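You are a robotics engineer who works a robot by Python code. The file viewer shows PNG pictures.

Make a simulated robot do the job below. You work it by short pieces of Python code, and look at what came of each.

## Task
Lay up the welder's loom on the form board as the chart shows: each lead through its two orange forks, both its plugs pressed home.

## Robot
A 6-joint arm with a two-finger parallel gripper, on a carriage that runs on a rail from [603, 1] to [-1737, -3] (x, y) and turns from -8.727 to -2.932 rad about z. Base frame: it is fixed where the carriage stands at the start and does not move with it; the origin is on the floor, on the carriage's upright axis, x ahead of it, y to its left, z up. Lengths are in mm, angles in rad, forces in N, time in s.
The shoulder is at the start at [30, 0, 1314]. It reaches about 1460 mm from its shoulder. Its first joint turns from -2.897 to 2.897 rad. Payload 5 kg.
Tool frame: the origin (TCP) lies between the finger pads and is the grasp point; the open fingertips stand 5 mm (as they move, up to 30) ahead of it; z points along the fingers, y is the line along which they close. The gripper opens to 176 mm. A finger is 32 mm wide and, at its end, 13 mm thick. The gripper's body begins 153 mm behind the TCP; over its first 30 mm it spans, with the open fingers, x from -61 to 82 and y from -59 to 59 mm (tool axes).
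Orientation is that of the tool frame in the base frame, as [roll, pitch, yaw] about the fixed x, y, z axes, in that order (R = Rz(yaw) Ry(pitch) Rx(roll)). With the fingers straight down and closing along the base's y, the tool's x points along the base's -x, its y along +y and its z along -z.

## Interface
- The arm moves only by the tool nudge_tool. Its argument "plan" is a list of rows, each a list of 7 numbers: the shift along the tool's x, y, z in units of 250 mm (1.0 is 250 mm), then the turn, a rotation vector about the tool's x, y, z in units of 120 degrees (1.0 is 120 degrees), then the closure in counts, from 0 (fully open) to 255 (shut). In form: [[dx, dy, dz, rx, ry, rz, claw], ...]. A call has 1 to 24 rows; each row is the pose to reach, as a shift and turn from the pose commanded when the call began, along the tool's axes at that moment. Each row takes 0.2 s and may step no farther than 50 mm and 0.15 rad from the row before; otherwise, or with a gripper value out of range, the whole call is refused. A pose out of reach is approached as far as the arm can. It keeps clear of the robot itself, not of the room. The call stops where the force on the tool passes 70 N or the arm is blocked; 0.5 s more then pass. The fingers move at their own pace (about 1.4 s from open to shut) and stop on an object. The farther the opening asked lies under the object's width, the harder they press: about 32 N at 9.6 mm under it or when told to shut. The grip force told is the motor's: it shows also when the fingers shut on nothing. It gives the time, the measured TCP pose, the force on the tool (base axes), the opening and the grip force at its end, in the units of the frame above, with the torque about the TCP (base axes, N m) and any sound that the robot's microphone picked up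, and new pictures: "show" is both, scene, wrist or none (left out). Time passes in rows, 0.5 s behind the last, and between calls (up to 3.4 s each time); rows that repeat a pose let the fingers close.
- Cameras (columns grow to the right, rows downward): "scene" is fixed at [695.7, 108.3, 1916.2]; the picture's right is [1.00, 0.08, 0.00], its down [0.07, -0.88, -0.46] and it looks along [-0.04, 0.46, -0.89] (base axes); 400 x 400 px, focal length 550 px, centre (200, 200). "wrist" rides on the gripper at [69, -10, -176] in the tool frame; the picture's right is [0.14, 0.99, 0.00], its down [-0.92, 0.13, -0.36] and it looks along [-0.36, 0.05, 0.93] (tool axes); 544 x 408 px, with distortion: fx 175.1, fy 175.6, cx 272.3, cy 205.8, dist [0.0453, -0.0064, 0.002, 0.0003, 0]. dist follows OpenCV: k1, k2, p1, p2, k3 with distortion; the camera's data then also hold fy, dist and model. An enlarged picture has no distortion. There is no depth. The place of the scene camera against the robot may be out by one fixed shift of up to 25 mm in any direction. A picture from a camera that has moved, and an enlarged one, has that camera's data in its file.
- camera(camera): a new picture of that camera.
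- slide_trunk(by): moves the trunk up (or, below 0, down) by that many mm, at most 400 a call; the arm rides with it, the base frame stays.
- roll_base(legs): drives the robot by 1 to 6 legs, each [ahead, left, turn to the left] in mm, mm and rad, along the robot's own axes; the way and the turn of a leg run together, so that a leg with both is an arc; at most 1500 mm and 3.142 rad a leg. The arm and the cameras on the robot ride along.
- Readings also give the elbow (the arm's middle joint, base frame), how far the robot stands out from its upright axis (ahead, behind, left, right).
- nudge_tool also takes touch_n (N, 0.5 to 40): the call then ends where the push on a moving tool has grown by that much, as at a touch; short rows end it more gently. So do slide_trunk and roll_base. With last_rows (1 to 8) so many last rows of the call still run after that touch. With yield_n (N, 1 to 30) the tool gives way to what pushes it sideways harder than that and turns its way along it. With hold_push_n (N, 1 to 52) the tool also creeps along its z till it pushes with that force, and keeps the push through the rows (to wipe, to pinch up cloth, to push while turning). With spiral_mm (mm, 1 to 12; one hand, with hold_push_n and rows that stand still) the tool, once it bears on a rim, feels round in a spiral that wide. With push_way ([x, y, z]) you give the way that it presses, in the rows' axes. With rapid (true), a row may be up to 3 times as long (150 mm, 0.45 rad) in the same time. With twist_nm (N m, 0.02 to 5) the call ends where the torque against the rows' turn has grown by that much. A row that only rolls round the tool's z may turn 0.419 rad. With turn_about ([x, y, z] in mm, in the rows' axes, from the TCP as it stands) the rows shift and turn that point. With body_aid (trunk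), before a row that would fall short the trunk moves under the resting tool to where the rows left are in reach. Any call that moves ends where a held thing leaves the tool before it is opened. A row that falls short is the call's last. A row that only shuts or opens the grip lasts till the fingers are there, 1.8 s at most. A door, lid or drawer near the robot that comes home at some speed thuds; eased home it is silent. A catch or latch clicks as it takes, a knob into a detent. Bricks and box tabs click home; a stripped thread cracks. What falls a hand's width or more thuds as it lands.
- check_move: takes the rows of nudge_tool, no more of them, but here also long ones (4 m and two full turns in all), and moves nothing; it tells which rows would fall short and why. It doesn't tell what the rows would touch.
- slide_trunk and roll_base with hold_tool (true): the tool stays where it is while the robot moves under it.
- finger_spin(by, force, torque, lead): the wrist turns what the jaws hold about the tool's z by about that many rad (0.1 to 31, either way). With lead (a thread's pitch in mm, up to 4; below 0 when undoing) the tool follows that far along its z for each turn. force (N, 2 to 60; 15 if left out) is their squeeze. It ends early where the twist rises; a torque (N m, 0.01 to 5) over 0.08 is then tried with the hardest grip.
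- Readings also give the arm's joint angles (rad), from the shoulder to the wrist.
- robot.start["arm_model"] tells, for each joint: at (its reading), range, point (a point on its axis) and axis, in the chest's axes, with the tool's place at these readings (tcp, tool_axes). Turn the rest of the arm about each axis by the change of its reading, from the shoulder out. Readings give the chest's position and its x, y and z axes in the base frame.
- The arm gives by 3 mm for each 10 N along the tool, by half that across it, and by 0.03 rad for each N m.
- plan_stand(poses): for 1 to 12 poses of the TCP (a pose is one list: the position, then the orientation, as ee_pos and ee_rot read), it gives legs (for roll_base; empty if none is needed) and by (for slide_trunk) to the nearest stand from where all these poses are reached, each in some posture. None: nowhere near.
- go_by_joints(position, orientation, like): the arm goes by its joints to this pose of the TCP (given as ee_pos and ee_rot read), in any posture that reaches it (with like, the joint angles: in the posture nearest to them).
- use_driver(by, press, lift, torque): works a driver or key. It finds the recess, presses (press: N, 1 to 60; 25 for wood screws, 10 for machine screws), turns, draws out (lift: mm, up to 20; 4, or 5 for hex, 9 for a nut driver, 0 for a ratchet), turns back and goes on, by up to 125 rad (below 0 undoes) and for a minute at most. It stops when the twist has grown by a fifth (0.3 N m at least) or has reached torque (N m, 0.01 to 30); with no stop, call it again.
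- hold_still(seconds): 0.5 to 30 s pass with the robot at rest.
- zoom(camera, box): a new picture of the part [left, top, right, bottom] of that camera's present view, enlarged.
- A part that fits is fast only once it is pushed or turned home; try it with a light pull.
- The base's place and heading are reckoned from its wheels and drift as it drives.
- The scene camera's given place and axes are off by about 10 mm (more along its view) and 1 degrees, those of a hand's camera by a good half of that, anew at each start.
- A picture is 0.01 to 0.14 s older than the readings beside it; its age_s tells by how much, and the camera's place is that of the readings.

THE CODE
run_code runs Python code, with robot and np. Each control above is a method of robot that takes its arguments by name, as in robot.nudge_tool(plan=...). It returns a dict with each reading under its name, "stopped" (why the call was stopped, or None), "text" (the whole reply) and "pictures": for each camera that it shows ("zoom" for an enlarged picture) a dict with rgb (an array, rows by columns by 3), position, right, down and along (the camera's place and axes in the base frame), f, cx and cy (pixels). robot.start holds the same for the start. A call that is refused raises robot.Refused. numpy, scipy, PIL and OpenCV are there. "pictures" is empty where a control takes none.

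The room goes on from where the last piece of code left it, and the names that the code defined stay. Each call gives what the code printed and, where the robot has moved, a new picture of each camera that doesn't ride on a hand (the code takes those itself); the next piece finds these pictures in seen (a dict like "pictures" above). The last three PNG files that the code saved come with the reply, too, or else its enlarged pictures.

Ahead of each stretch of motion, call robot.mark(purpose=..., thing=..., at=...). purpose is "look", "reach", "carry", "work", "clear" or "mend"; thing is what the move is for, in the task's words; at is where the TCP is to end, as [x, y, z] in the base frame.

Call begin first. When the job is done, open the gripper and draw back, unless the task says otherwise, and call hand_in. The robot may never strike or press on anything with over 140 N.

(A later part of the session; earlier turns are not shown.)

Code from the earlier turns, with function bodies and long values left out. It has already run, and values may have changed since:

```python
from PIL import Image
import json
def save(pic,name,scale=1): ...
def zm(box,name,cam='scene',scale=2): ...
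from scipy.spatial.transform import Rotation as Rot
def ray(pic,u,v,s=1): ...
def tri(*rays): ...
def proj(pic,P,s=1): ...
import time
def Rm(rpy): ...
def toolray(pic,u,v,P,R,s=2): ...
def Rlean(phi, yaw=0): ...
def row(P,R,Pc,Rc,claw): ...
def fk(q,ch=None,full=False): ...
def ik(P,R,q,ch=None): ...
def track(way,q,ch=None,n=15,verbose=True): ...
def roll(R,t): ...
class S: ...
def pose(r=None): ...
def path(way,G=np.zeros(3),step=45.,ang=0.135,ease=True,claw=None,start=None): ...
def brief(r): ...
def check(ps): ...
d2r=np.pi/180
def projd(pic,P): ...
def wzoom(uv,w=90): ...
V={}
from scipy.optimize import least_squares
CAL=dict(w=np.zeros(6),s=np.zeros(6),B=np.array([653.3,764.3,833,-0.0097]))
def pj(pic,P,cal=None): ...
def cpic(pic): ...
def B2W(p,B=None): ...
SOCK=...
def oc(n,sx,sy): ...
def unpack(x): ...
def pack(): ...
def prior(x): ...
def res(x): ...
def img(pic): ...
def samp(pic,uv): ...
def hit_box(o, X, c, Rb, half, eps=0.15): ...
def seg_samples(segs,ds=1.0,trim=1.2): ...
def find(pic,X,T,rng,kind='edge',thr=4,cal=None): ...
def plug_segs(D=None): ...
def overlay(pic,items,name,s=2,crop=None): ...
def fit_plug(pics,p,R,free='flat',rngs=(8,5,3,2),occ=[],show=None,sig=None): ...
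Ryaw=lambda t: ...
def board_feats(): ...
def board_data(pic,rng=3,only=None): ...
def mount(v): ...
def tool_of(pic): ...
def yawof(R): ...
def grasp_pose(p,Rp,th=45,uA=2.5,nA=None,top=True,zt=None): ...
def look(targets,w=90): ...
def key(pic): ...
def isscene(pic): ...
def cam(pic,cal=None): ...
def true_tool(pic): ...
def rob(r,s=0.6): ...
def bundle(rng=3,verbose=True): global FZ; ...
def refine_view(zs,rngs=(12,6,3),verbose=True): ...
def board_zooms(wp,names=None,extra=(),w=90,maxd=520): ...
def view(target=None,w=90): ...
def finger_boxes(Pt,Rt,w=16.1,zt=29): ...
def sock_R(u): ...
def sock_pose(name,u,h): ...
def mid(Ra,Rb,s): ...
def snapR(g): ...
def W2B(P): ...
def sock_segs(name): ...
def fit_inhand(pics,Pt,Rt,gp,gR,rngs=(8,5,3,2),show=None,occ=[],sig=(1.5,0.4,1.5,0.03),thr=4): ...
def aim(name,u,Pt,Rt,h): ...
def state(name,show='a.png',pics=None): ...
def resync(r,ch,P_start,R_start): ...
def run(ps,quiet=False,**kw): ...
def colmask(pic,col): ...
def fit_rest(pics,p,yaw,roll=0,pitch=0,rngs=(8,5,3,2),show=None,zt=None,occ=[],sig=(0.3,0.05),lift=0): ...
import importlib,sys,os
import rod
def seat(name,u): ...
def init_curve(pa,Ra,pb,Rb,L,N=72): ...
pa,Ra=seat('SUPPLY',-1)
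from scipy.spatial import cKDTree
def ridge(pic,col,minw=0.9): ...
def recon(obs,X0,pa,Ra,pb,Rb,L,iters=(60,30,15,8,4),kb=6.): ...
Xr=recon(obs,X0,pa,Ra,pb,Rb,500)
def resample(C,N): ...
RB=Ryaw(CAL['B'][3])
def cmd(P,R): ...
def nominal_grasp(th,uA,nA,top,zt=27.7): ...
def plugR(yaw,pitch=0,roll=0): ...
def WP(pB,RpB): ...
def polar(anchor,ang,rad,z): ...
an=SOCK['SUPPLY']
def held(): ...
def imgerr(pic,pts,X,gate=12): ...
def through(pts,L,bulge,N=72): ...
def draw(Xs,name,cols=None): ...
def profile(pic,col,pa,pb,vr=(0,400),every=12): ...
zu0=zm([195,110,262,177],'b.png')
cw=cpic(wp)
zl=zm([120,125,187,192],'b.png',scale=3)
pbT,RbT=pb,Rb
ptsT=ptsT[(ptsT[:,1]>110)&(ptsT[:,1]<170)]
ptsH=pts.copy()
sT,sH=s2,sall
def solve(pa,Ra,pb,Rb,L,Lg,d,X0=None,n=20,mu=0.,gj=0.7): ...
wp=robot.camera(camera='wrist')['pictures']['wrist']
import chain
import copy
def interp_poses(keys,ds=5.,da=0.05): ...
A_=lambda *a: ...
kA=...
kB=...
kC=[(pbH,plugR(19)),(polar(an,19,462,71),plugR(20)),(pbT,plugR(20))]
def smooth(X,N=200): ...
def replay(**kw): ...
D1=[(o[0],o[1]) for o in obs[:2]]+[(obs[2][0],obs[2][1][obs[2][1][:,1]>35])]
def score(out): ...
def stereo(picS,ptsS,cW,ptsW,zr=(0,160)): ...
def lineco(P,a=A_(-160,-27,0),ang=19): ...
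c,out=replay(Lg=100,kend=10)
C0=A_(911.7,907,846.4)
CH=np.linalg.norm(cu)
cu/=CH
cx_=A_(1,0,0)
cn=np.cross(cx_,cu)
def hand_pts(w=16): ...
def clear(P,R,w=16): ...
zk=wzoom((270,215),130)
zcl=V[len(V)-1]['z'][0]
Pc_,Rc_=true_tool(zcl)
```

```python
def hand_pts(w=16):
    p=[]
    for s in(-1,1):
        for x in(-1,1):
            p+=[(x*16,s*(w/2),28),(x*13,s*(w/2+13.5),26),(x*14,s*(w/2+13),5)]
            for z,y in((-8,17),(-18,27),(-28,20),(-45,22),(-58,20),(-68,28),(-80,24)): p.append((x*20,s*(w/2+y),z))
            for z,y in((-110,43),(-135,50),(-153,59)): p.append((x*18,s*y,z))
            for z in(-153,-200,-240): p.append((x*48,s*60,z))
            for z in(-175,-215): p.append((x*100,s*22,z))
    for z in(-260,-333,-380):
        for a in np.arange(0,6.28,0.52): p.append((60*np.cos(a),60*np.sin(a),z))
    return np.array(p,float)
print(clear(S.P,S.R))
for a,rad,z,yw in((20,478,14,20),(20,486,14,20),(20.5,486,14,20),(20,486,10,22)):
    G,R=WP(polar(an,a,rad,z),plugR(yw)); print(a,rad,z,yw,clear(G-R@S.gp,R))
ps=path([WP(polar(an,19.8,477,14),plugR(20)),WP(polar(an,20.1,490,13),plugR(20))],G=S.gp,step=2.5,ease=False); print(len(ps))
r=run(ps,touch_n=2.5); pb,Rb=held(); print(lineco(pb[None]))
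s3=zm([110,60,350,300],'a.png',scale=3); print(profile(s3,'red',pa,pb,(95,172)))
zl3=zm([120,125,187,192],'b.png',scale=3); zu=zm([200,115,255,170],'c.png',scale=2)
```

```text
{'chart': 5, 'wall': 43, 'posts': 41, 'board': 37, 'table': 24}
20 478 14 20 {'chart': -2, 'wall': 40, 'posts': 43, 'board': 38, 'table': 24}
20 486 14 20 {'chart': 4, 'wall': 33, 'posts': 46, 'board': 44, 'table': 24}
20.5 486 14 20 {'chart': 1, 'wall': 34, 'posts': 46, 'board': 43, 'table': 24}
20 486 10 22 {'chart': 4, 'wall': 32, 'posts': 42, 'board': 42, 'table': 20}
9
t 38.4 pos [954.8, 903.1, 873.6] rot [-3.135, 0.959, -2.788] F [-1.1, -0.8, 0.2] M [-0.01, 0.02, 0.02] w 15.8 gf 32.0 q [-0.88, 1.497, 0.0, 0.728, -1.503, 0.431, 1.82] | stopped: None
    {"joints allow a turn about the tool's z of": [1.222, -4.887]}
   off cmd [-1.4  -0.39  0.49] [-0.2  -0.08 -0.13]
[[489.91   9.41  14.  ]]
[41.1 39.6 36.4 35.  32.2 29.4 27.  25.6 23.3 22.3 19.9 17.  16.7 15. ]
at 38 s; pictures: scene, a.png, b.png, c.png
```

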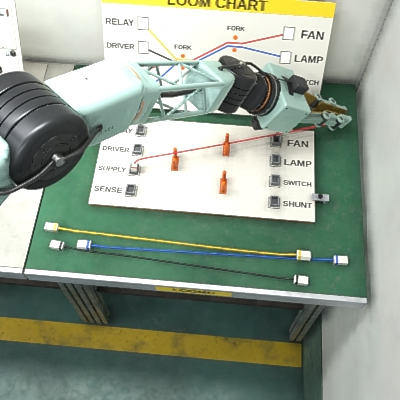

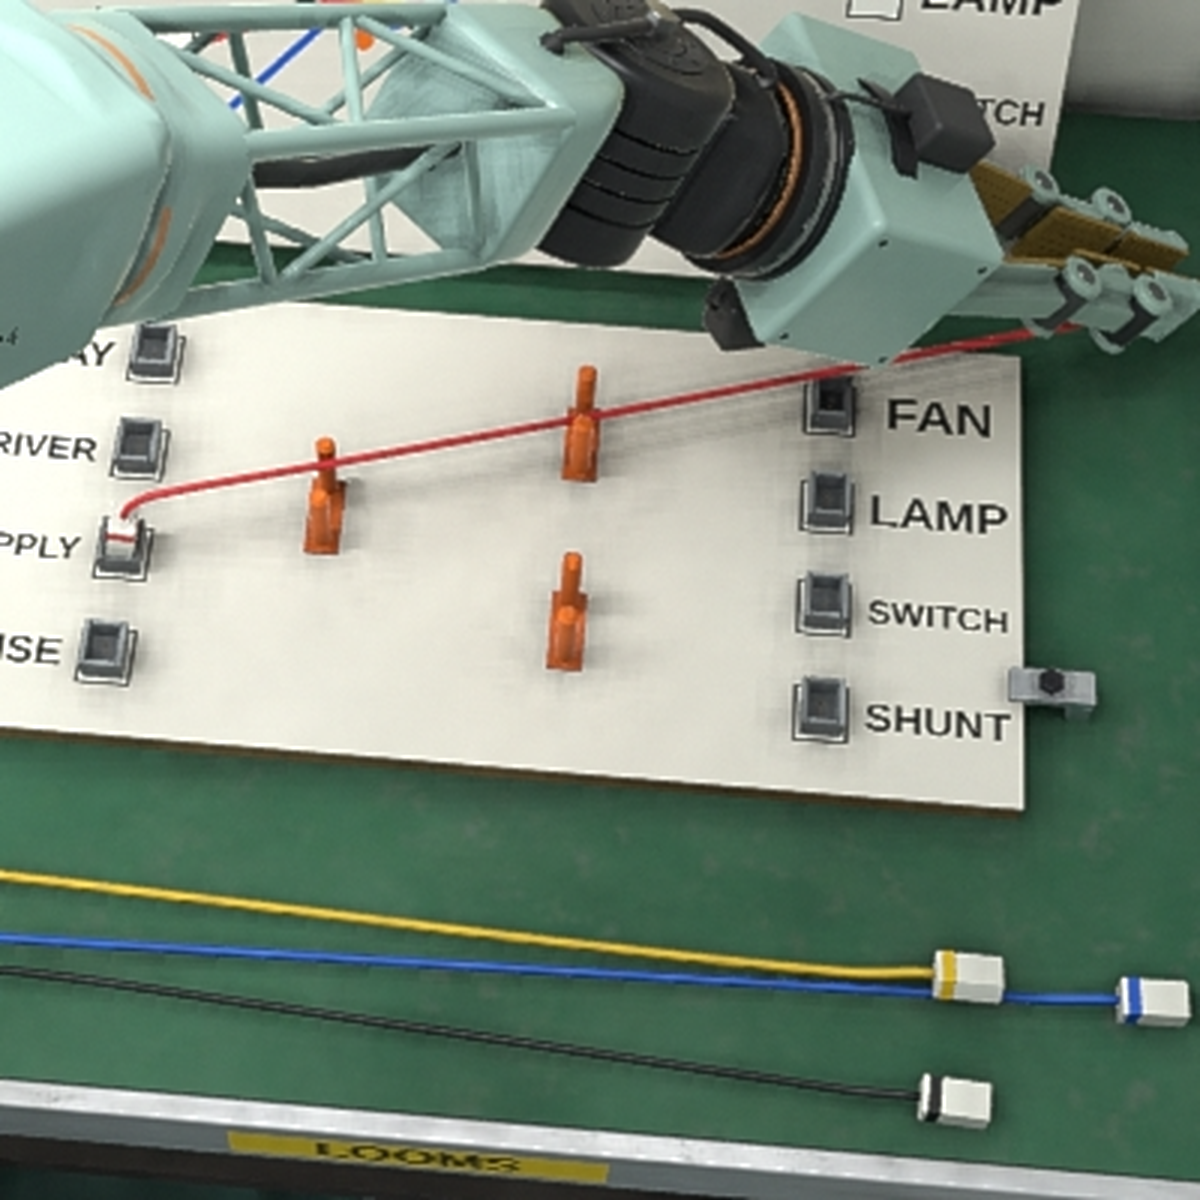

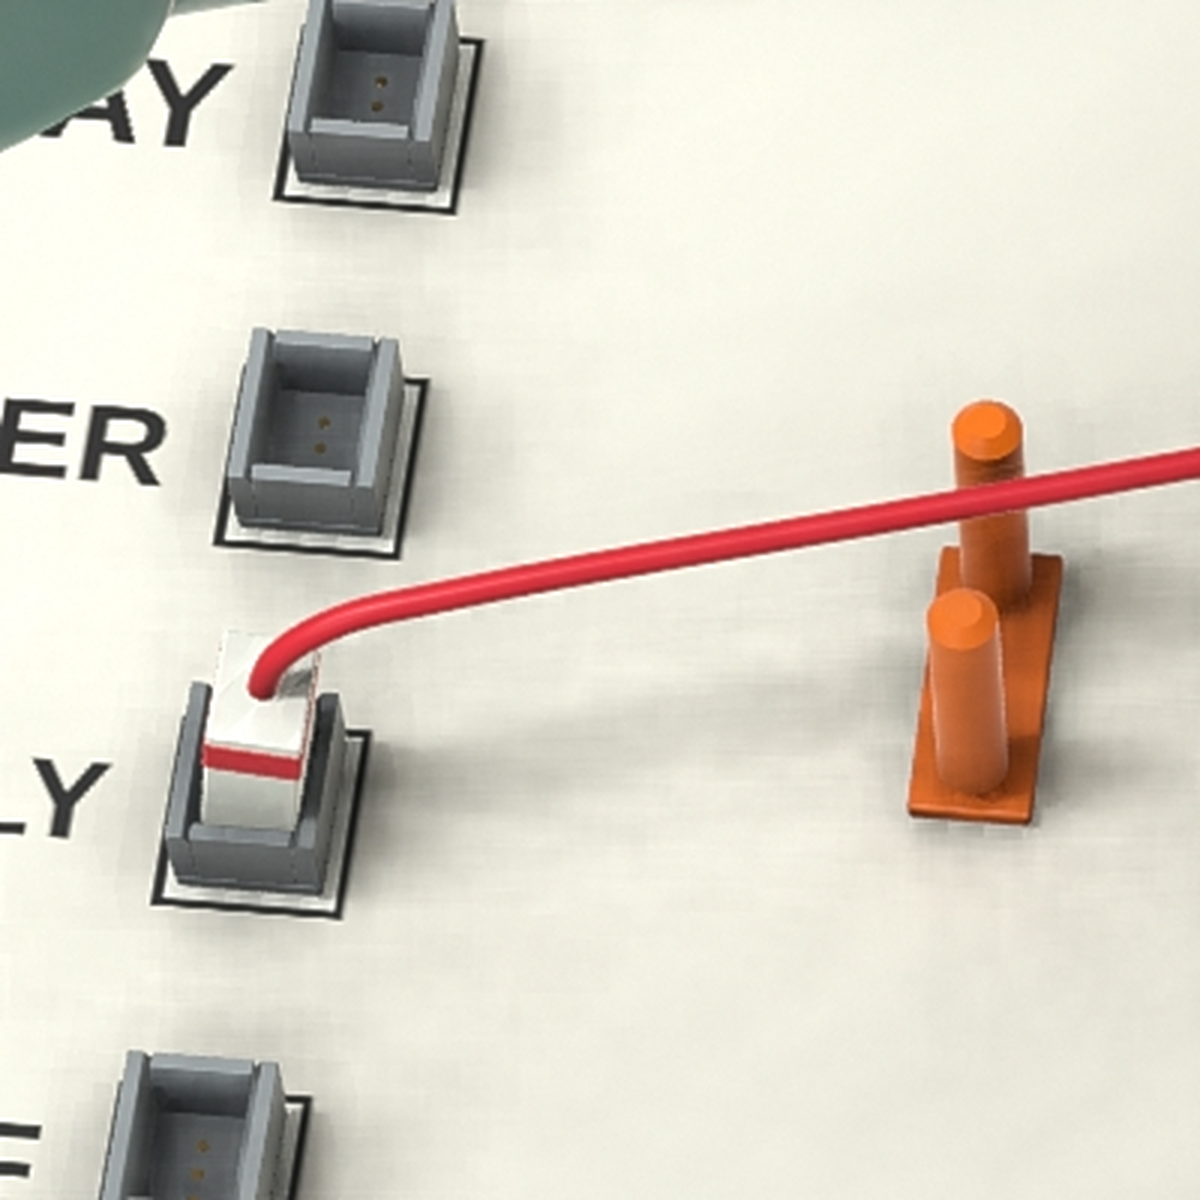

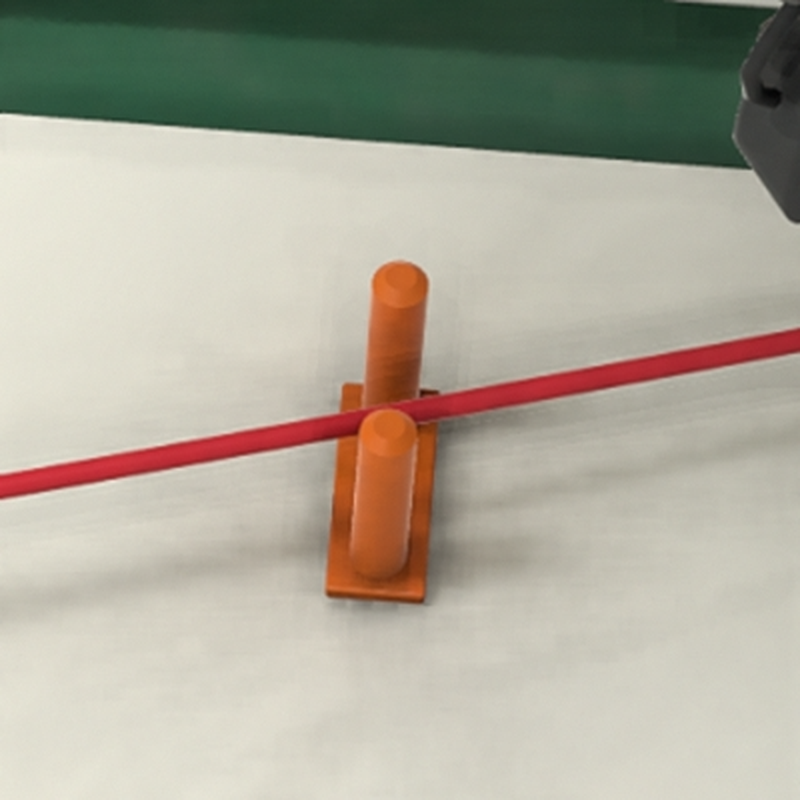

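```python
pb3=pb.copy()
way=[WP(polar(an,19.2,484,15),plugR(20)),WP(polar(an,18.5,470,16),plugR(20))]
ps=path(way,G=S.gp,step=8); print([clear(P,R)['chart'] for P,R,c in ps])
robot.mark(purpose='carry',thing='right plug of the red lead to the FAN socket',at=[float(x) for x in B2W((160,81,60))])
r=run(ps); pb,Rb=held(); print(lineco(pb[None]))
s4=zm([110,60,350,300],'a.png',scale=3); print(profile(s4,'red',pa,pb,(95,172)))
zl4=zm([120,125,187,192],'b.png',scale=3); zu=zm([200,115,255,170],'c.png',scale=2)
```

```text
[6, 5, 5, 9, 10]
t 39.9 pos [942.4, 884.9, 876.6] rot [-3.14, 0.958, -2.788] F [0.3, 0.1, 0.5] M [-0.01, 0.02, 0.0] w 15.8 gf 31.2 q [-0.878, 1.442, 0.0, 0.867, -1.691, 0.428, 2.026] | stopped: None
    {"joints allow a turn about the tool's z of": [0.873, -5.061]}
   off cmd [0.62 0.68 0.49] [-0.07  0.03  0.11]
[[469.98  -4.1   17.  ]]
[48.5 51.  44.2 32.  20.2 11.1  7.5  9.1 12.2 16.4 18.8  nan 16.1 13.5]
at 40 s; pictures: scene, a.png, b.png, c.png
```

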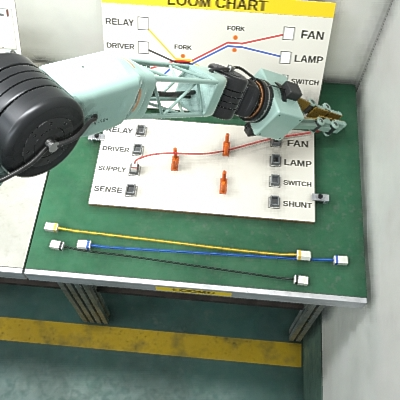

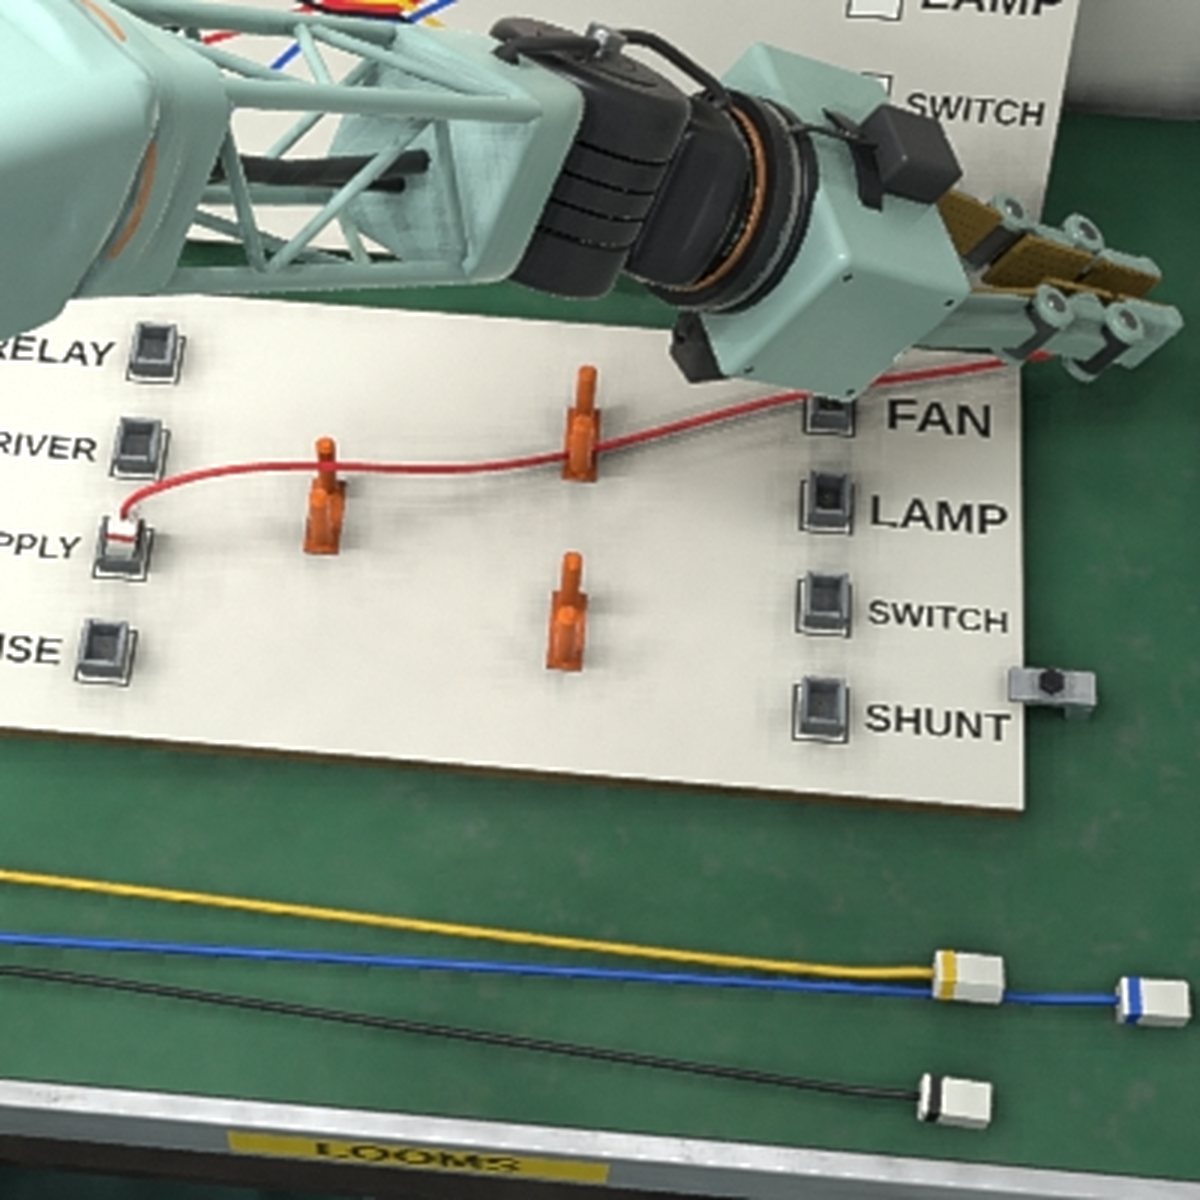

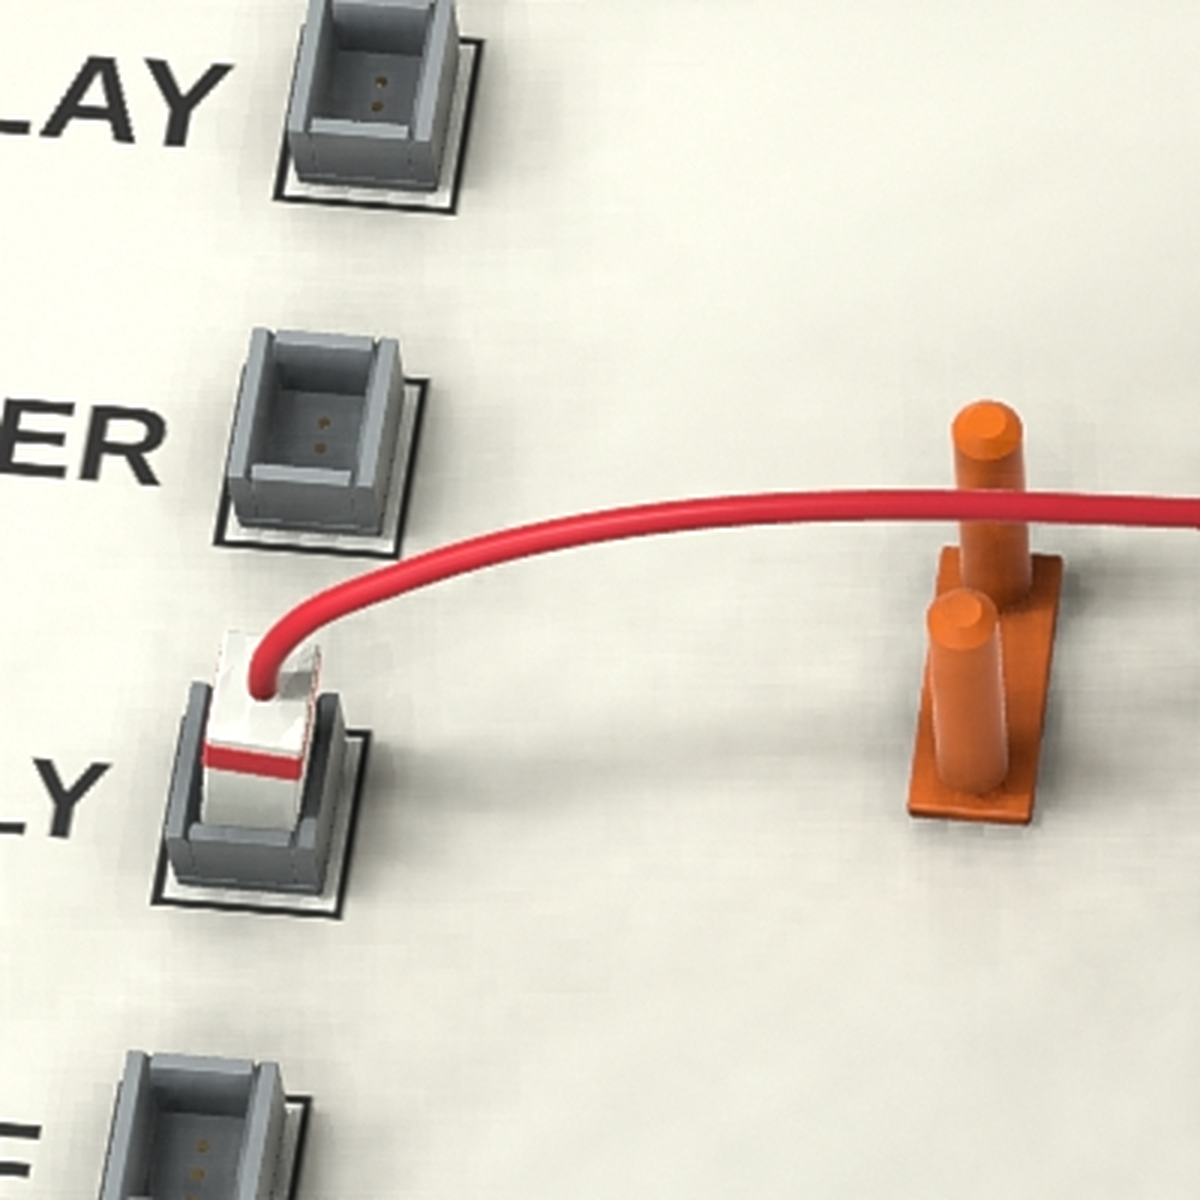

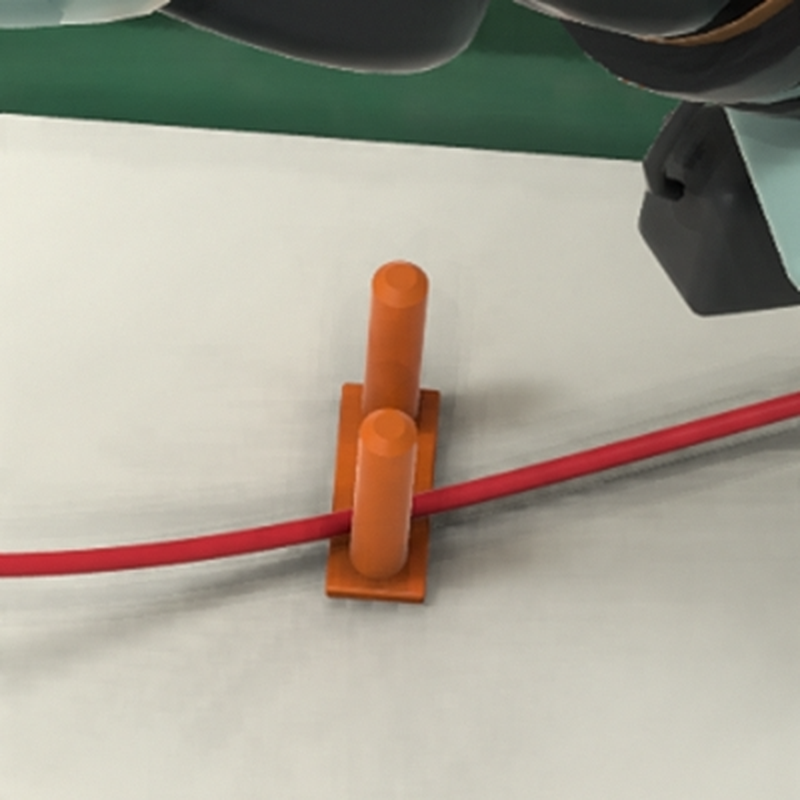

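```python
def fit_seated(pics,name,u,rngs=(8,5,3,2),show=None,x0=(0,0,0),occ=[]):
    "nose fixed on the socket's axis; free depth and two leans"
    X,T=seg_samples(plug_segs(),0.7); R0_=sock_R(u); x=np.array(x0,float)
    box=(B2W((*SOCK[name],6.25)),RB,(9.3,11.3,6.6),0)
    def mk(x):
        R=Rot.from_rotvec([x[1],x[2],0]).as_matrix()@R0_; return B2W((*SOCK[name],2.6+4.5+x[0]))-23.5*R[:,0],R
    for rng in rngs:
        pp,RR=mk(x); data=[]
        for pic in pics:
            Xw=X@RR.T+pp; o=cam(pic)[0]; vis=~hit_box(o,Xw,pp+RR@[14,0,0],RR,[14,8,6],0.05)&~hit_box(o,Xw,*box)
            for b in occ: vis&=~hit_box(o,Xw,*b)
            ok,uv,n=find(pic,Xw,T@RR.T,rng); ok&=vis; data.append((pic,X[ok],uv[ok],n[ok]))
        def f(x,raw=False):
            pp,RR=mk(x); r=np.concatenate([((pj(pic,Xs@RR.T+pp)-uv)*n).sum(1) for pic,Xs,uv,n in data])
            return r if raw else np.r_[rob(r,max(0.7,rng/3))*0.5,x/[3,.05,.1]]
        x=least_squares(f,x,x_scale=[1,.05,.05]).x
    print(name,'above seat %.2f'%x[0],'lean about x, y',np.degrees(x[1:]),'med',np.median(np.abs(f(x,True))).round(2))
    pp,RR=mk(x); ims=[]
    for pic,Xs,uv,n in data:
        m=pj(pic,Xs@RR.T+pp); al=pj(pic,X@RR.T+pp); c=al.mean(0)*4; h=int(np.ptp(al,axis=0).max()*3.6)
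        ims.append(overlay(pic,[(m,(255,0,255))],None,4,(int(c[0]-h),int(c[1]-h),int(c[0]+h),int(c[1]+h))).resize((500,500),Image.LANCZOS))
    return x,ims
def tile(ims,name):
    out=Image.new('RGB',(sum(i.width for i in ims),max(i.height for i in ims))); x=0
    for i in ims: out.paste(i,(x,0)); x+=i.width
    out.save(name)
ims=[]
for pic,x0 in((zl,(0,0,0)),(zl3,(0,0,.1)),(zl4,(0,0,.1))): ims+=fit_seated([pic],'SUPPLY',-1,x0=x0)[1]
tile(ims,'a.png')
```

```text
SUPPLY above seat 0.92 lean about x, y [0.3  1.45] med 0.49
SUPPLY above seat 0.52 lean about x, y [-0.88  7.89] med 0.47
SUPPLY above seat 0.71 lean about x, y [-0.69  8.52] med 0.68
at 40 s; pictures: a.png
```

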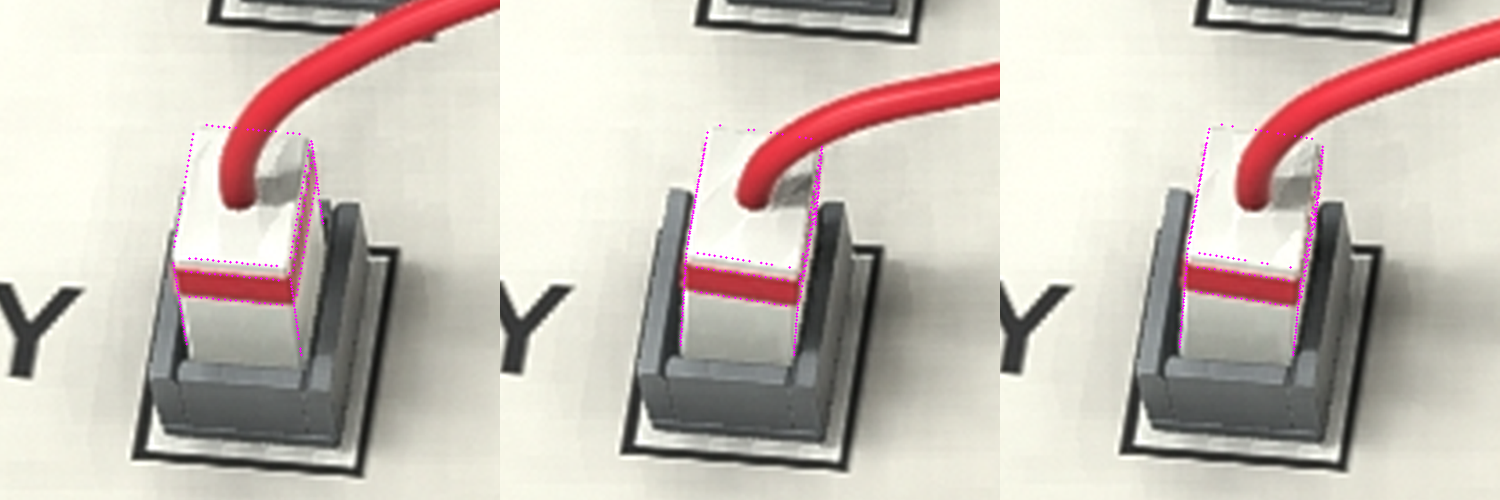

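```python
import pickle,subprocess
def sub(p,n=120): return p[np.random.default_rng(0).permutation(len(p))[:n]]
def camd(pic): o,A=cam(pic); return (W2B(o),RB.T@A,pic['f'],pic['cx'],pic['cy'])
def rp(pic,v0,v1,mw=0.4): p=ridge(pic,'red',mw); return p[(p[:,1]>v0)&(p[:,1]<v1)]
DATA=[[(camd(p),sub(q)) for p,q in D1],[(camd(sH),sub(ptsH))],[(camd(sT),sub(ptsT)),(camd(zl),sub(rp(zl,0,225,1.5)))],[(camd(s3),sub(rp(s3,100,170))),(camd(zl3),sub(rp(zl3,0,225,1.5)))],[(camd(s4),sub(rp(s4,110,170))),(camd(zl4),sub(rp(zl4,0,225,1.5)))]]
a0=(A_(-160,-27,31),plugR(180,90)); a8=(A_(-156.7,-26.8,31),plugR(180,98))
seq=[]
PA_=interp_poses(kA,8,0.08)
for i,(p,R) in enumerate(PA_):
    s=min(1,i/4); seq.append((p,R,A_(234.2,-144.8,-6)*(1-s)+s*A_(230.5,-146.3,-5),plugR(-2.4,0,14*i/len(PA_)),None))
seq+=[(*a0,*kB[0],None)]*2+[(*a0,*kB[0],0)]
seq+=[(*a0,q,Rq,None) for q,Rq in interp_poses(kB,14,0.15)]; seq+=[(*a0,*kB[-1],None)]*2+[(*a0,*kB[-1],1)]
seq+=[(*a0,q,Rq,None) for q,Rq in interp_poses(kC,14)]; seq+=[(*a0,*kC[-1],None),(*a0,*kC[-1],2)]
p4=pb3-A_(1.2,.4,0)
for s in (.25,.5,.75,.9,1,1): seq.append((a0[0]+(a8[0]-a0[0])*s,mid(a0[1],a8[1],s),pbT+(p4-pbT)*s,plugR(20),None))
seq.append((*a8,p4,plugR(20),3))
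for s in (.2,.4,.6,.8,1,1,1): seq.append((*a8,p4+(pb-p4)*s,plugR(20),None))
seq.append((*a8,pb,plugR(20),4))
pickle.dump((DATA,seq),open('fit.pkl','wb'))
open('fitrun.py','w').write('''
import os; os.environ['OMP_NUM_THREADS']='1'; os.environ['OPENBLAS_NUM_THREADS']='1'
import numpy as np,pickle,sys,chain,json
from scipy.interpolate import CubicSpline
from scipy.spatial import cKDTree
DATA,seq=pickle.load(open('fit.pkl','rb'))
def err(X,dat):
    t=np.arange(len(X)); C=CubicSpline(t,X)(np.linspace(0,t[-1],900)); e=[]
    for (o,A,f,cx,cy),pts in dat:
        q=(C-o)@A; uv=np.c_[cx+f*q[:,0]/q[:,2],cy+f*q[:,1]/q[:,2]]; d,i=cKDTree(uv).query(pts); e.append(np.minimum(d*q[i,2]/f,25).mean())
    return float(np.mean(e))
def ev(L=493,keep=False,**kw):
    c=chain.Chain(L,sub=3,**kw); c.boxes=[(np.array([160,81,6.25]),np.eye(3),np.array([9.3,11.3,6.25]))]; e=[];Xs=[]
    for pa,Ra,pb,Rb,k in seq:
        c.step(pa,Ra,pb,Rb,iters=12)
        if k is not None: e.append(round(err(c.X,DATA[k]),2)); Xs.append(c.X.copy())
    return (e,c,Xs) if keep else e
if __name__=='__main__':
    rng=np.random.default_rng(int(sys.argv[1])); hist=[]
    lo=np.array([70,np.log(.05),np.log(.7),np.log(.3),0,491,.2]);hi=np.array([170,np.log(.8),np.log(8),np.log(3),5000,498,1.])
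    for it in range(int(sys.argv[2])):
        if it<25: x=rng.uniform(lo,hi)
        else:
            top=sorted(hist,key=lambda h:h[0])[:5]; x=np.clip(top[rng.integers(5)][1]+rng.normal(size=7)*(hi-lo)*0.1*(rng.random(7)<.7),lo,hi)
        kw=dict(Lg=x[0],ky=np.exp(x[1]),kend=np.exp(x[2]),gj=np.exp(x[3]),M0=x[4],L=x[5],mu=x[6])
        try: e=ev(**kw)
        except Exception: continue
        hist.append((sum(e),x)); open('fit%s.log'%sys.argv[1],'a').write(json.dumps([round(sum(e),2),e,{k:round(float(v),2) for k,v in kw.items()}])+'\\n')
''')
procs=[subprocess.Popen([sys.executable,'fitrun.py',str(i),'130']) for i in (1,2)]
time.sleep(50)
def best(n=8,files=('fit1.log','fit2.log')):
    R=[json.loads(l) for f in files if os.path.exists(f) for l in open(f)]; print(len(R)); R.sort(key=lambda r:r[0]); [print(r) for r in R[:n]]; return R
R_=best()
```

```text
50
[30.63, [16.56, 4.28, 3.35, 2.21, 4.23], {'Lg': 108.04, 'ky': 0.37, 'kend': 3.44, 'gj': 0.81, 'M0': 4336.6, 'L': 495.42, 'mu': 0.85}]
[30.84, [17.47, 4.15, 3.33, 2.54, 3.35], {'Lg': 166.19, 'ky': 0.06, 'kend': 1.16, 'gj': 1.1, 'M0': 3853.3, 'L': 491.45, 'mu': 0.35}]
[31.06, [16.76, 5.41, 3.76, 1.68, 3.45], {'Lg': 98.04, 'ky': 0.19, 'kend': 7.63, 'gj': 2.75, 'M0': 3623.95, 'L': 494.79, 'mu': 0.42}]
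[31.22, [17.12, 3.6, 3.9, 2.27, 4.33], {'Lg': 85.05, 'ky': 0.19, 'kend': 6.19, 'gj': 0.79, 'M0': 2947.51, 'L': 491.17, 'mu': 0.74}]
[31.33, [16.72, 7.86, 2.93, 1.9, 1.92], {'Lg': 115.67, 'ky': 0.32, 'kend': 6.32, 'gj': 2.21, 'M0': 3968.78, 'L': 491.37, 'mu': 0.98}]
[31.84, [17.02, 6.21, 3.24, 2.42, 2.95], {'Lg': 112.28, 'ky': 0.29, 'kend': 7.39, 'gj': 1.45, 'M0': 1958.12, 'L': 492.31, 'mu': 0.48}]
[32.5, [17.12, 7.08, 2.91, 2.41, 2.98], {'Lg': 115.59, 'ky': 0.25, 'kend': 5.41, 'gj': 1.6, 'M0': 1825.04, 'L': 494.14, 'mu': 0.49}]
[32.88, [17.22, 5.38, 3.27, 3.71, 3.3], {'Lg': 110.65, 'ky': 0.21, 'kend': 2.97, 'gj': 2.18, 'M0': 2190.93, 'L': 497.25, 'mu': 0.69}]
at 40 s; pictures: none, as the robot has not moved
```

```python
import fitrun; importlib.reload(fitrun)
e,c,Xs=fitrun.ev(keep=True,Lg=100,kend=10); print(e); print(Xs[0].round().tolist()); print([fitrun.err(Xs[0],[d]) for d in DATA[0]])
print([fitrun.err(Xr,[d]) for d in DATA[0]])
R_=best(4)
e,c,Xs=fitrun.ev(keep=True,**R_[0][2]); draw(Xs+[Xr],'a.png')
```

```text
[18.11, 11.25, 1.49, 5.79, 9.47]
[[-160.0, -27.0, 31.0], [-159.0, -27.0, 57.0], [-147.0, -25.0, 80.0], [-125.0, -22.0, 94.0], [-100.0, -19.0, 98.0], [-74.0, -18.0, 93.0], [-51.0, -18.0, 81.0], [-30.0, -21.0, 67.0], [-10.0, -26.0, 51.0], [10.0, -34.0, 36.0], [29.0, -44.0, 22.0], [49.0, -58.0, 12.0], [69.0, -72.0, 6.0], [90.0, -88.0, 3.0], [111.0, -103.0, 2.0], [133.0, -117.0, 2.0], [155.0, -130.0, -0.0], [179.0, -139.0, -3.0], [205.0, -145.0, -4.0], [231.0, -146.0, -5.0]]
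[19.16661108531796, 23.604971645135553, 11.556738960191673]
[0.6495596652058341, 0.3261046890403353, 0.23834794676389331]
70
[29.94, [16.86, 5.6, 3.85, 1.32, 2.31], {'Lg': 106.54, 'ky': 0.17, 'kend': 7.61, 'gj': 2.18, 'M0': 3640.51, 'L': 493.7, 'mu': 0.63}]
[29.99, [17.01, 4.39, 2.49, 2.21, 3.89], {'Lg': 166.19, 'ky': 0.06, 'kend': 1.69, 'gj': 1.1, 'M0': 3853.3, 'L': 491.45, 'mu': 0.27}]
[30.63, [16.56, 4.28, 3.35, 2.21, 4.23], {'Lg': 108.04, 'ky': 0.37, 'kend': 3.44, 'gj': 0.81, 'M0': 4336.6, 'L': 495.42, 'mu': 0.85}]
[30.84, [17.47, 4.15, 3.33, 2.54, 3.35], {'Lg': 166.19, 'ky': 0.06, 'kend': 1.16, 'gj': 1.1, 'M0': 3853.3, 'L': 491.45, 'mu': 0.35}]
at 40 s; pictures: a.png
```

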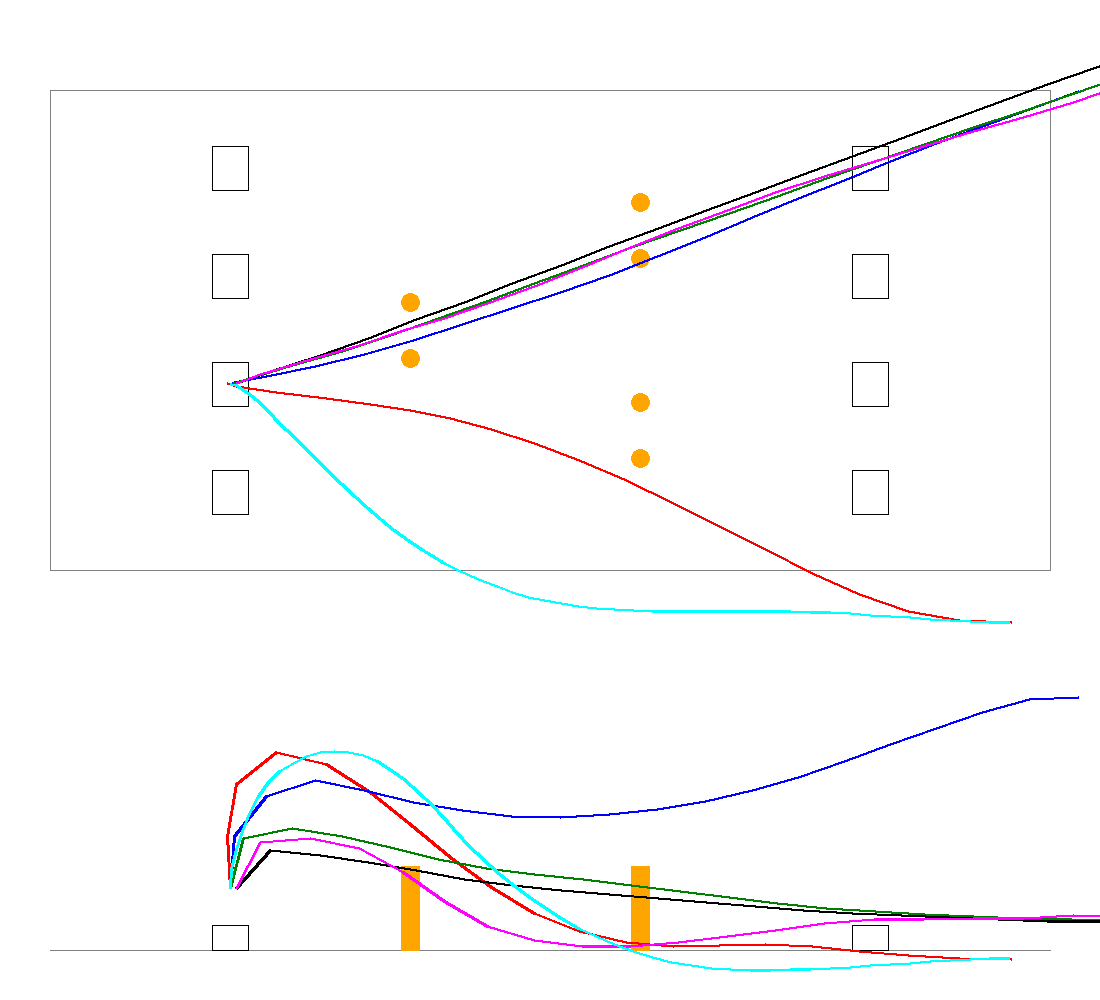

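```python
[p.kill() for p in procs]; [os.remove(f) for f in('fit1.log','fit2.log')]
src=open('chain.py').read()
src=src.replace("th=s.th.copy(); th0=s.th.copy();","th=s.th.copy(); th0=s.th.copy()\n        if hasattr(s,'R'): th[0]=Rot.from_matrix((Ra@FLIP).T@s.R[0]).as_rotvec()\n       ")
open('chain.py','w').write(src); importlib.reload(chain); importlib.reload(fitrun)
for kw in (dict(Lg=100,kend=10),dict(Lg=110,kend=3),dict(Lg=120,kend=3,ky=0.25)):
    t0=time.time(); print(kw,fitrun.ev(**kw),time.time()-t0)
procs=[subprocess.Popen([sys.executable,'fitrun.py',str(i),'130']) for i in (1,2)]
time.sleep(100); R_=best()
```

```text
Traceback (most recent call last):
  File "code53", line 5, in <module>
    open('chain.py','w').write(src); importlib.reload(chain); importlib.reload(fitrun)
                                     ~~~~~~~~~~~~~~~~^^^^^^^
ImportError: module chain not in sys.modules
at 40 s; pictures: none, as the robot has not moved
```

```python
time.sleep(110); R_=best(6)
```

```text
0
at 40 s; pictures: none, as the robot has not moved
```

```python
def fresh(*names):
    if os.getcwd() not in sys.path: sys.path.insert(0,os.getcwd())
    for n in names: sys.modules.pop(n,None)
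    importlib.invalidate_caches(); return [importlib.import_module(n) for n in names]
rod,chain,fitrun=fresh('rod','chain','fitrun')
for kw in (dict(Lg=100,kend=10),dict(Lg=110,kend=3),dict(Lg=120,kend=3,ky=0.25)):
    t0=time.time(); print(kw,fitrun.ev(**kw),time.time()-t0)
procs=[subprocess.Popen([sys.executable,'fitrun.py',str(i),'130']) for i in (1,2)]
time.sleep(100); R_=best()
```

```text
{'Lg': 100, 'kend': 10} [1.14, 11.25, 1.49, 5.38, 9.47] 2.3006229400634766
{'Lg': 110, 'kend': 3} [1.51, 10.44, 1.38, 4.5, 11.38] 1.9424912929534912
{'Lg': 120, 'kend': 3, 'ky': 0.25} [4.71, 5.72, 3.95, 2.84, 4.26] 1.9336438179016113
102
[16.01, [5.33, 2.86, 3.87, 2.0, 1.95], {'Lg': 97.16, 'ky': 0.42, 'kend': 7.27, 'gj': 2.17, 'M0': 3436.55, 'L': 491.0, 'mu': 0.88}]
[16.69, [5.27, 3.89, 4.09, 1.43, 2.01], {'Lg': 95.83, 'ky': 0.34, 'kend': 7.27, 'gj': 2.17, 'M0': 3580.76, 'L': 491.0, 'mu': 0.97}]
[17.52, [4.99, 4.63, 3.26, 1.49, 3.15], {'Lg': 103.27, 'ky': 0.31, 'kend': 6.89, 'gj': 2.17, 'M0': 3022.38, 'L': 491.0, 'mu': 0.95}]
[18.53, [5.22, 4.23, 3.68, 2.4, 3.0], {'Lg': 102.71, 'ky': 0.35, 'kend': 7.27, 'gj': 1.21, 'M0': 1908.08, 'L': 492.45, 'mu': 0.5}]
[18.66, [5.17, 5.14, 3.39, 1.36, 3.6], {'Lg': 103.27, 'ky': 0.27, 'kend': 6.89, 'gj': 2.6, 'M0': 2797.27, 'L': 491.31, 'mu': 0.95}]
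[19.28, [5.92, 4.83, 3.98, 1.24, 3.31], {'Lg': 97.16, 'ky': 0.29, 'kend': 7.27, 'gj': 2.17, 'M0': 3436.55, 'L': 491.0, 'mu': 0.91}]
[19.47, [5.49, 4.68, 3.72, 2.21, 3.37], {'Lg': 102.71, 'ky': 0.32, 'kend': 7.27, 'gj': 1.21, 'M0': 1958.12, 'L': 492.34, 'mu': 0.5}]
[19.48, [7.19, 3.33, 3.75, 2.78, 2.43], {'Lg': 102.71, 'ky': 0.38, 'kend': 8.0, 'gj': 1.62, 'M0': 1908.08, 'L': 492.69, 'mu': 0.5}]
at 40 s; pictures: none, as the robot has not moved
```

```python
time.sleep(100); R_=best(5); [p.kill() for p in procs]
PAR=[R_[0][2],dict(Lg=103,ky=0.3,kend=6,gj=1.0,M0=2500,L=492,mu=0.6),dict(Lg=120,ky=0.22,kend=3,gj=1.0,M0=500,L=492,mu=0.5)]
CUR=[fitrun.ev(keep=True,**k) for k in PAR]; print([c[0] for c in CUR])
```

```text
225
[15.53, [5.11, 3.36, 3.16, 2.11, 1.79], {'Lg': 97.56, 'ky': 0.38, 'kend': 8.0, 'gj': 1.96, 'M0': 3456.99, 'L': 491.22, 'mu': 0.95}]
[15.56, [5.14, 3.34, 3.16, 2.13, 1.79], {'Lg': 97.56, 'ky': 0.38, 'kend': 8.0, 'gj': 2.0, 'M0': 3456.99, 'L': 491.28, 'mu': 0.95}]
[15.57, [5.02, 3.07, 3.6, 1.96, 1.92], {'Lg': 97.56, 'ky': 0.4, 'kend': 7.15, 'gj': 1.56, 'M0': 3470.86, 'L': 491.0, 'mu': 0.95}]
[15.76, [5.37, 3.36, 3.15, 1.97, 1.91], {'Lg': 97.56, 'ky': 0.38, 'kend': 8.0, 'gj': 2.71, 'M0': 3399.95, 'L': 491.0, 'mu': 0.84}]
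[15.8, [5.17, 3.25, 3.56, 2.11, 1.71], {'Lg': 93.79, 'ky': 0.42, 'kend': 8.0, 'gj': 2.17, 'M0': 3038.82, 'L': 491.0, 'mu': 0.77}]
[[5.14, 3.32, 3.15, 2.13, 1.77], [5.27, 4.81, 3.65, 1.6, 3.14], [3.41, 6.96, 4.03, 2.64, 3.67]]
at 40 s; pictures: none, as the robot has not moved
```

```python
def simulate(c,anchor,keys,ds=8,da=0.08,trace=False,settle=6):
    c=copy.deepcopy(c); hi=[]; tr=[]
    for p,R in interp_poses(keys,ds,da):
        c.step(*anchor,p,R,iters=15); tr.append(c.X.copy())
    for k in range(settle): c.step(*anchor,p,R,iters=15)
    return (c,tr) if trace else c
def cr(X,forks='cu'):
    k=rod.crossings(smooth(X)); return {f:k[f] for f in forks}
st=(pb,plugR(20)); F=lambda z,x=160,y=81:A_(x,y,z)
cands={
 'direct':[st,(A_(225,100,45),plugR(10,45)),(F(50),plugR(0,90)),(F(31),plugR(0,90))],
 'high':[st,(A_(250,110,70),plugR(15,10)),(A_(200,92,100),plugR(8,50)),(F(70),plugR(0,90)),(F(31),plugR(0,90))],
 'pitch first':[st,(A_(270,115,35),plugR(18,55)),(A_(215,98,48),plugR(8,70)),(F(50),plugR(0,90)),(F(31),plugR(0,90))],
 'back bow':[st,(A_(240,100,45),plugR(-15,40)),(A_(190,85,50),plugR(-25,65)),(F(50),plugR(0,90)),(F(31),plugR(0,90))],
 'front bow':[st,(A_(240,105,45),plugR(45,40)),(A_(190,90,50),plugR(45,65)),(F(50),plugR(0,90)),(F(31),plugR(0,90))],
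}
Xs=[]
for n,k in cands.items():
    out=[simulate(c[1],a8,k) for c in CUR]; print(n,[cr(c.X) for c in out]); Xs.append(smooth(out[0].X))
draw(Xs,'a.png')
```

```text
direct [{'c': [(-3.4, 28.5)], 'u': [(-3.1, 19.1)]}, {'c': [(-5.3, 27.0)], 'u': [(-2.4, 19.3)]}, {'c': [(-19.9, 38.5)], 'u': [(-1.6, 2.3)]}]
high [{'c': [(-3.7, 37.1)], 'u': [(-5.7, 2.2)]}, {'c': [(-8.0, 35.8)], 'u': [(-1.0, 1.9)]}, {'c': [(-15.3, 44.7)], 'u': [(-0.7, 2.5)]}]
pitch first [{'c': [(-2.2, 30.9)], 'u': [(-4.7, 9.0)]}, {'c': [(-2.7, 29.5)], 'u': [(-4.1, 6.9)]}, {'c': [(-7.3, 37.0)], 'u': [(4.6, 3.3)]}]
back bow [{'c': [(-7.6, 34.3)], 'u': [(2.3, 8.4)]}, {'c': [(-8.6, 34.1)], 'u': [(3.3, 4.8)]}, {'c': [(-11.9, 44.3)], 'u': [(-0.7, 7.0)]}]
front bow [{'c': [(-3.1, 32.9)], 'u': [(-2.0, 6.0)]}, {'c': [(-4.4, 29.9)], 'u': [(-1.6, 8.8)]}, {'c': [(-19.9, 38.3)], 'u': [(-1.1, 1.9)]}]
at 40 s; pictures: a.png
```

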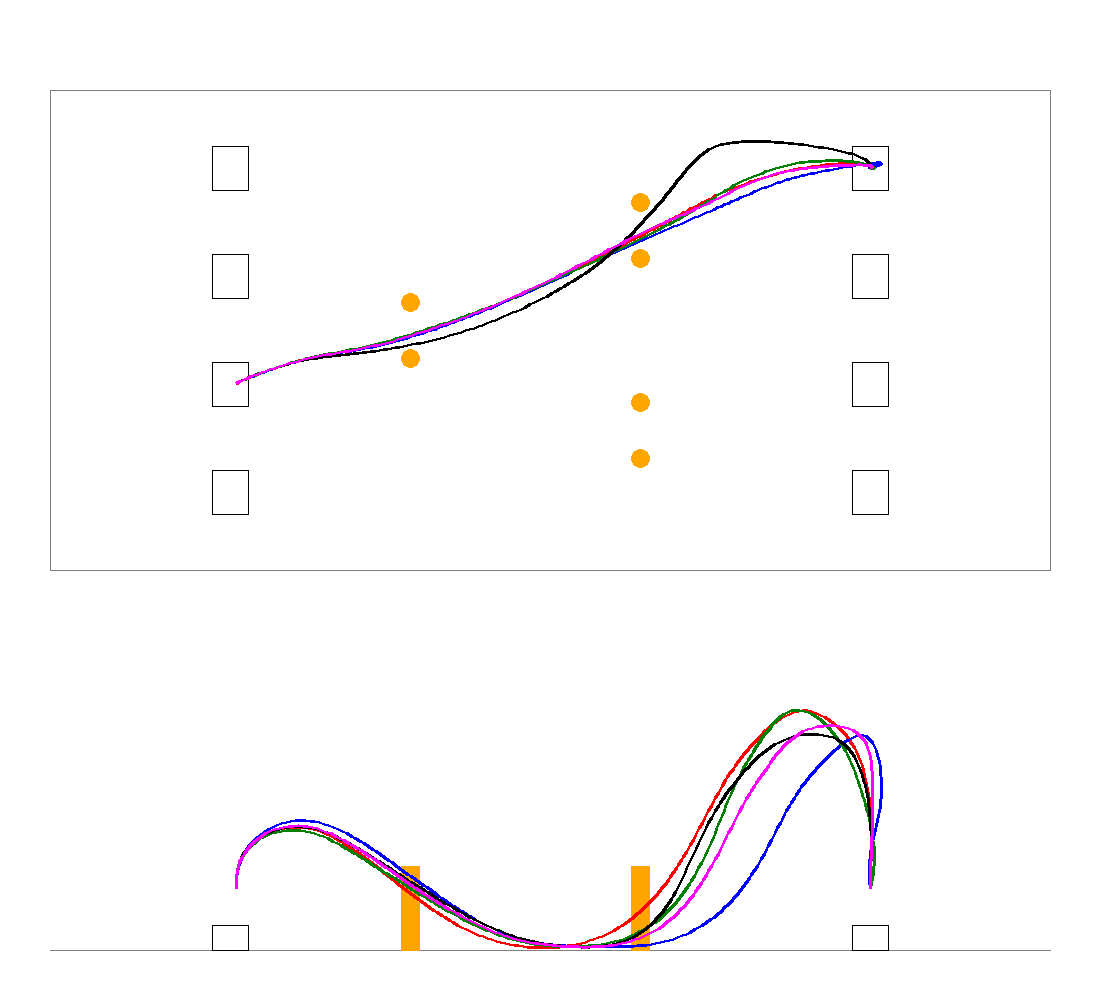

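```python
def wrist_wall(P,R):
    q,e=ik(P,R,np.array(S.last['joint angles'])); p,r_,pts_,axs=fk(q,None,True); ax=abs(axs[5][0]); return round(1020-(pts_[5][0]+50*ax+45*np.sqrt(1-ax*ax))),q
kF=[(A_(268,113,32),plugR(16,42)),(A_(215,97,46),plugR(8,58)),(A_(165,84,52),plugR(2,69)),(A_(132,81,46),plugR(0,71))]
ps=path([WP(*k) for k in kF],G=S.gp,step=22,ang=0.11); print(len(ps),check(ps))
for P,R,c in ps: print(W2B(P+R@S.gp).round(),clear(P,R),wrist_wall(P,R)[0])
G,R=WP(A_(160,81,31),plugR(0,71)); print('at socket',wrist_wall(G-R@S.gp,R),clear(G-R@S.gp,R))
rest=[(A_(132,81,33),plugR(0,71)),(A_(144.7,81,33),plugR(0,90)),(A_(143,81,47),plugR(0,90)),(F(47),plugR(0,90)),(F(31),plugR(0,90))]
out=[simulate(c[1],a8,[st]+kF+rest) for c in CUR]; print([cr(c.X) for c in out]); draw([smooth(c.X) for c in out],'a.png')
```

```text
15 would fall short: row 5, 6, 7, 8, 9, 10, 11, 12, 13, 14, 15 (row 5: the arm is stretched; short by 2.0 mm and 0.087 rad; no clear posture reaches the last pose from here; with body_aid the robot looks for a place from which the rows are in reach)
[286. 122.  16.] {'chart': 11, 'wall': 43, 'posts': 51, 'board': 38, 'table': 25} 259
[285. 122.  18.] {'chart': 12, 'wall': 42, 'posts': 71, 'board': 41, 'table': 26} 233
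[283. 121.  19.] {'chart': 14, 'wall': 42, 'posts': 93, 'board': 42, 'table': 27} 208
[281. 120.  22.] {'chart': 16, 'wall': 43, 'posts': 115, 'board': 40, 'table': 28} 182
[278. 118.  24.] {'chart': 18, 'wall': 45, 'posts': 138, 'board': 37, 'table': 30} 168
[275. 116.  27.] {'chart': 21, 'wall': 41, 'posts': 160, 'board': 35, 'table': 33} 156
[270. 114.  30.] {'chart': 24, 'wall': 24, 'posts': 181, 'board': 33, 'table': 35} 146
[264. 111.  34.] {'chart': 21, 'wall': 10, 'posts': 200, 'board': 31, 'table': 39} 136
[247. 106.  39.] {'chart': 23, 'wall': 8, 'posts': 201, 'board': 31, 'table': 43} 131
[225. 100.  44.] {'chart': 27, 'wall': 11, 'posts': 181, 'board': 36, 'table': 48} 127
[204.  94.  48.] {'chart': 33, 'wall': 12, 'posts': 159, 'board': 37, 'table': 49} 123
[183.  88.  51.] {'chart': 40, 'wall': 16, 'posts': 136, 'board': 37, 'table': 49} 117
[162.  84.  52.] {'chart': 45, 'wall': 22, 'posts': 114, 'board': 36, 'table': 48} 112
[141.  81.  49.] {'chart': 45, 'wall': 35, 'posts': 92, 'board': 32, 'table': 44} 115
[132.  81.  46.] {'chart': 45, 'wall': 40, 'posts': 83, 'board': 29, 'table': 41} 117
at socket (107, array([-0.75,  1.65,  0.  ,  0.03,  0.16,  1.65,  0.74])) {'chart': 41, 'wall': 12, 'posts': 111, 'board': 14, 'table': 26}
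[{'c': [(-4.6, 28.7)], 'u': [(-6.5, 11.2)]}, {'c': [(-4.8, 28.2)], 'u': [(-7.0, 10.0)]}, {'c': [(-7.3, 36.4)], 'u': [(-6.6, 6.0)]}]
at 40 s; pictures: scene, a.png
```

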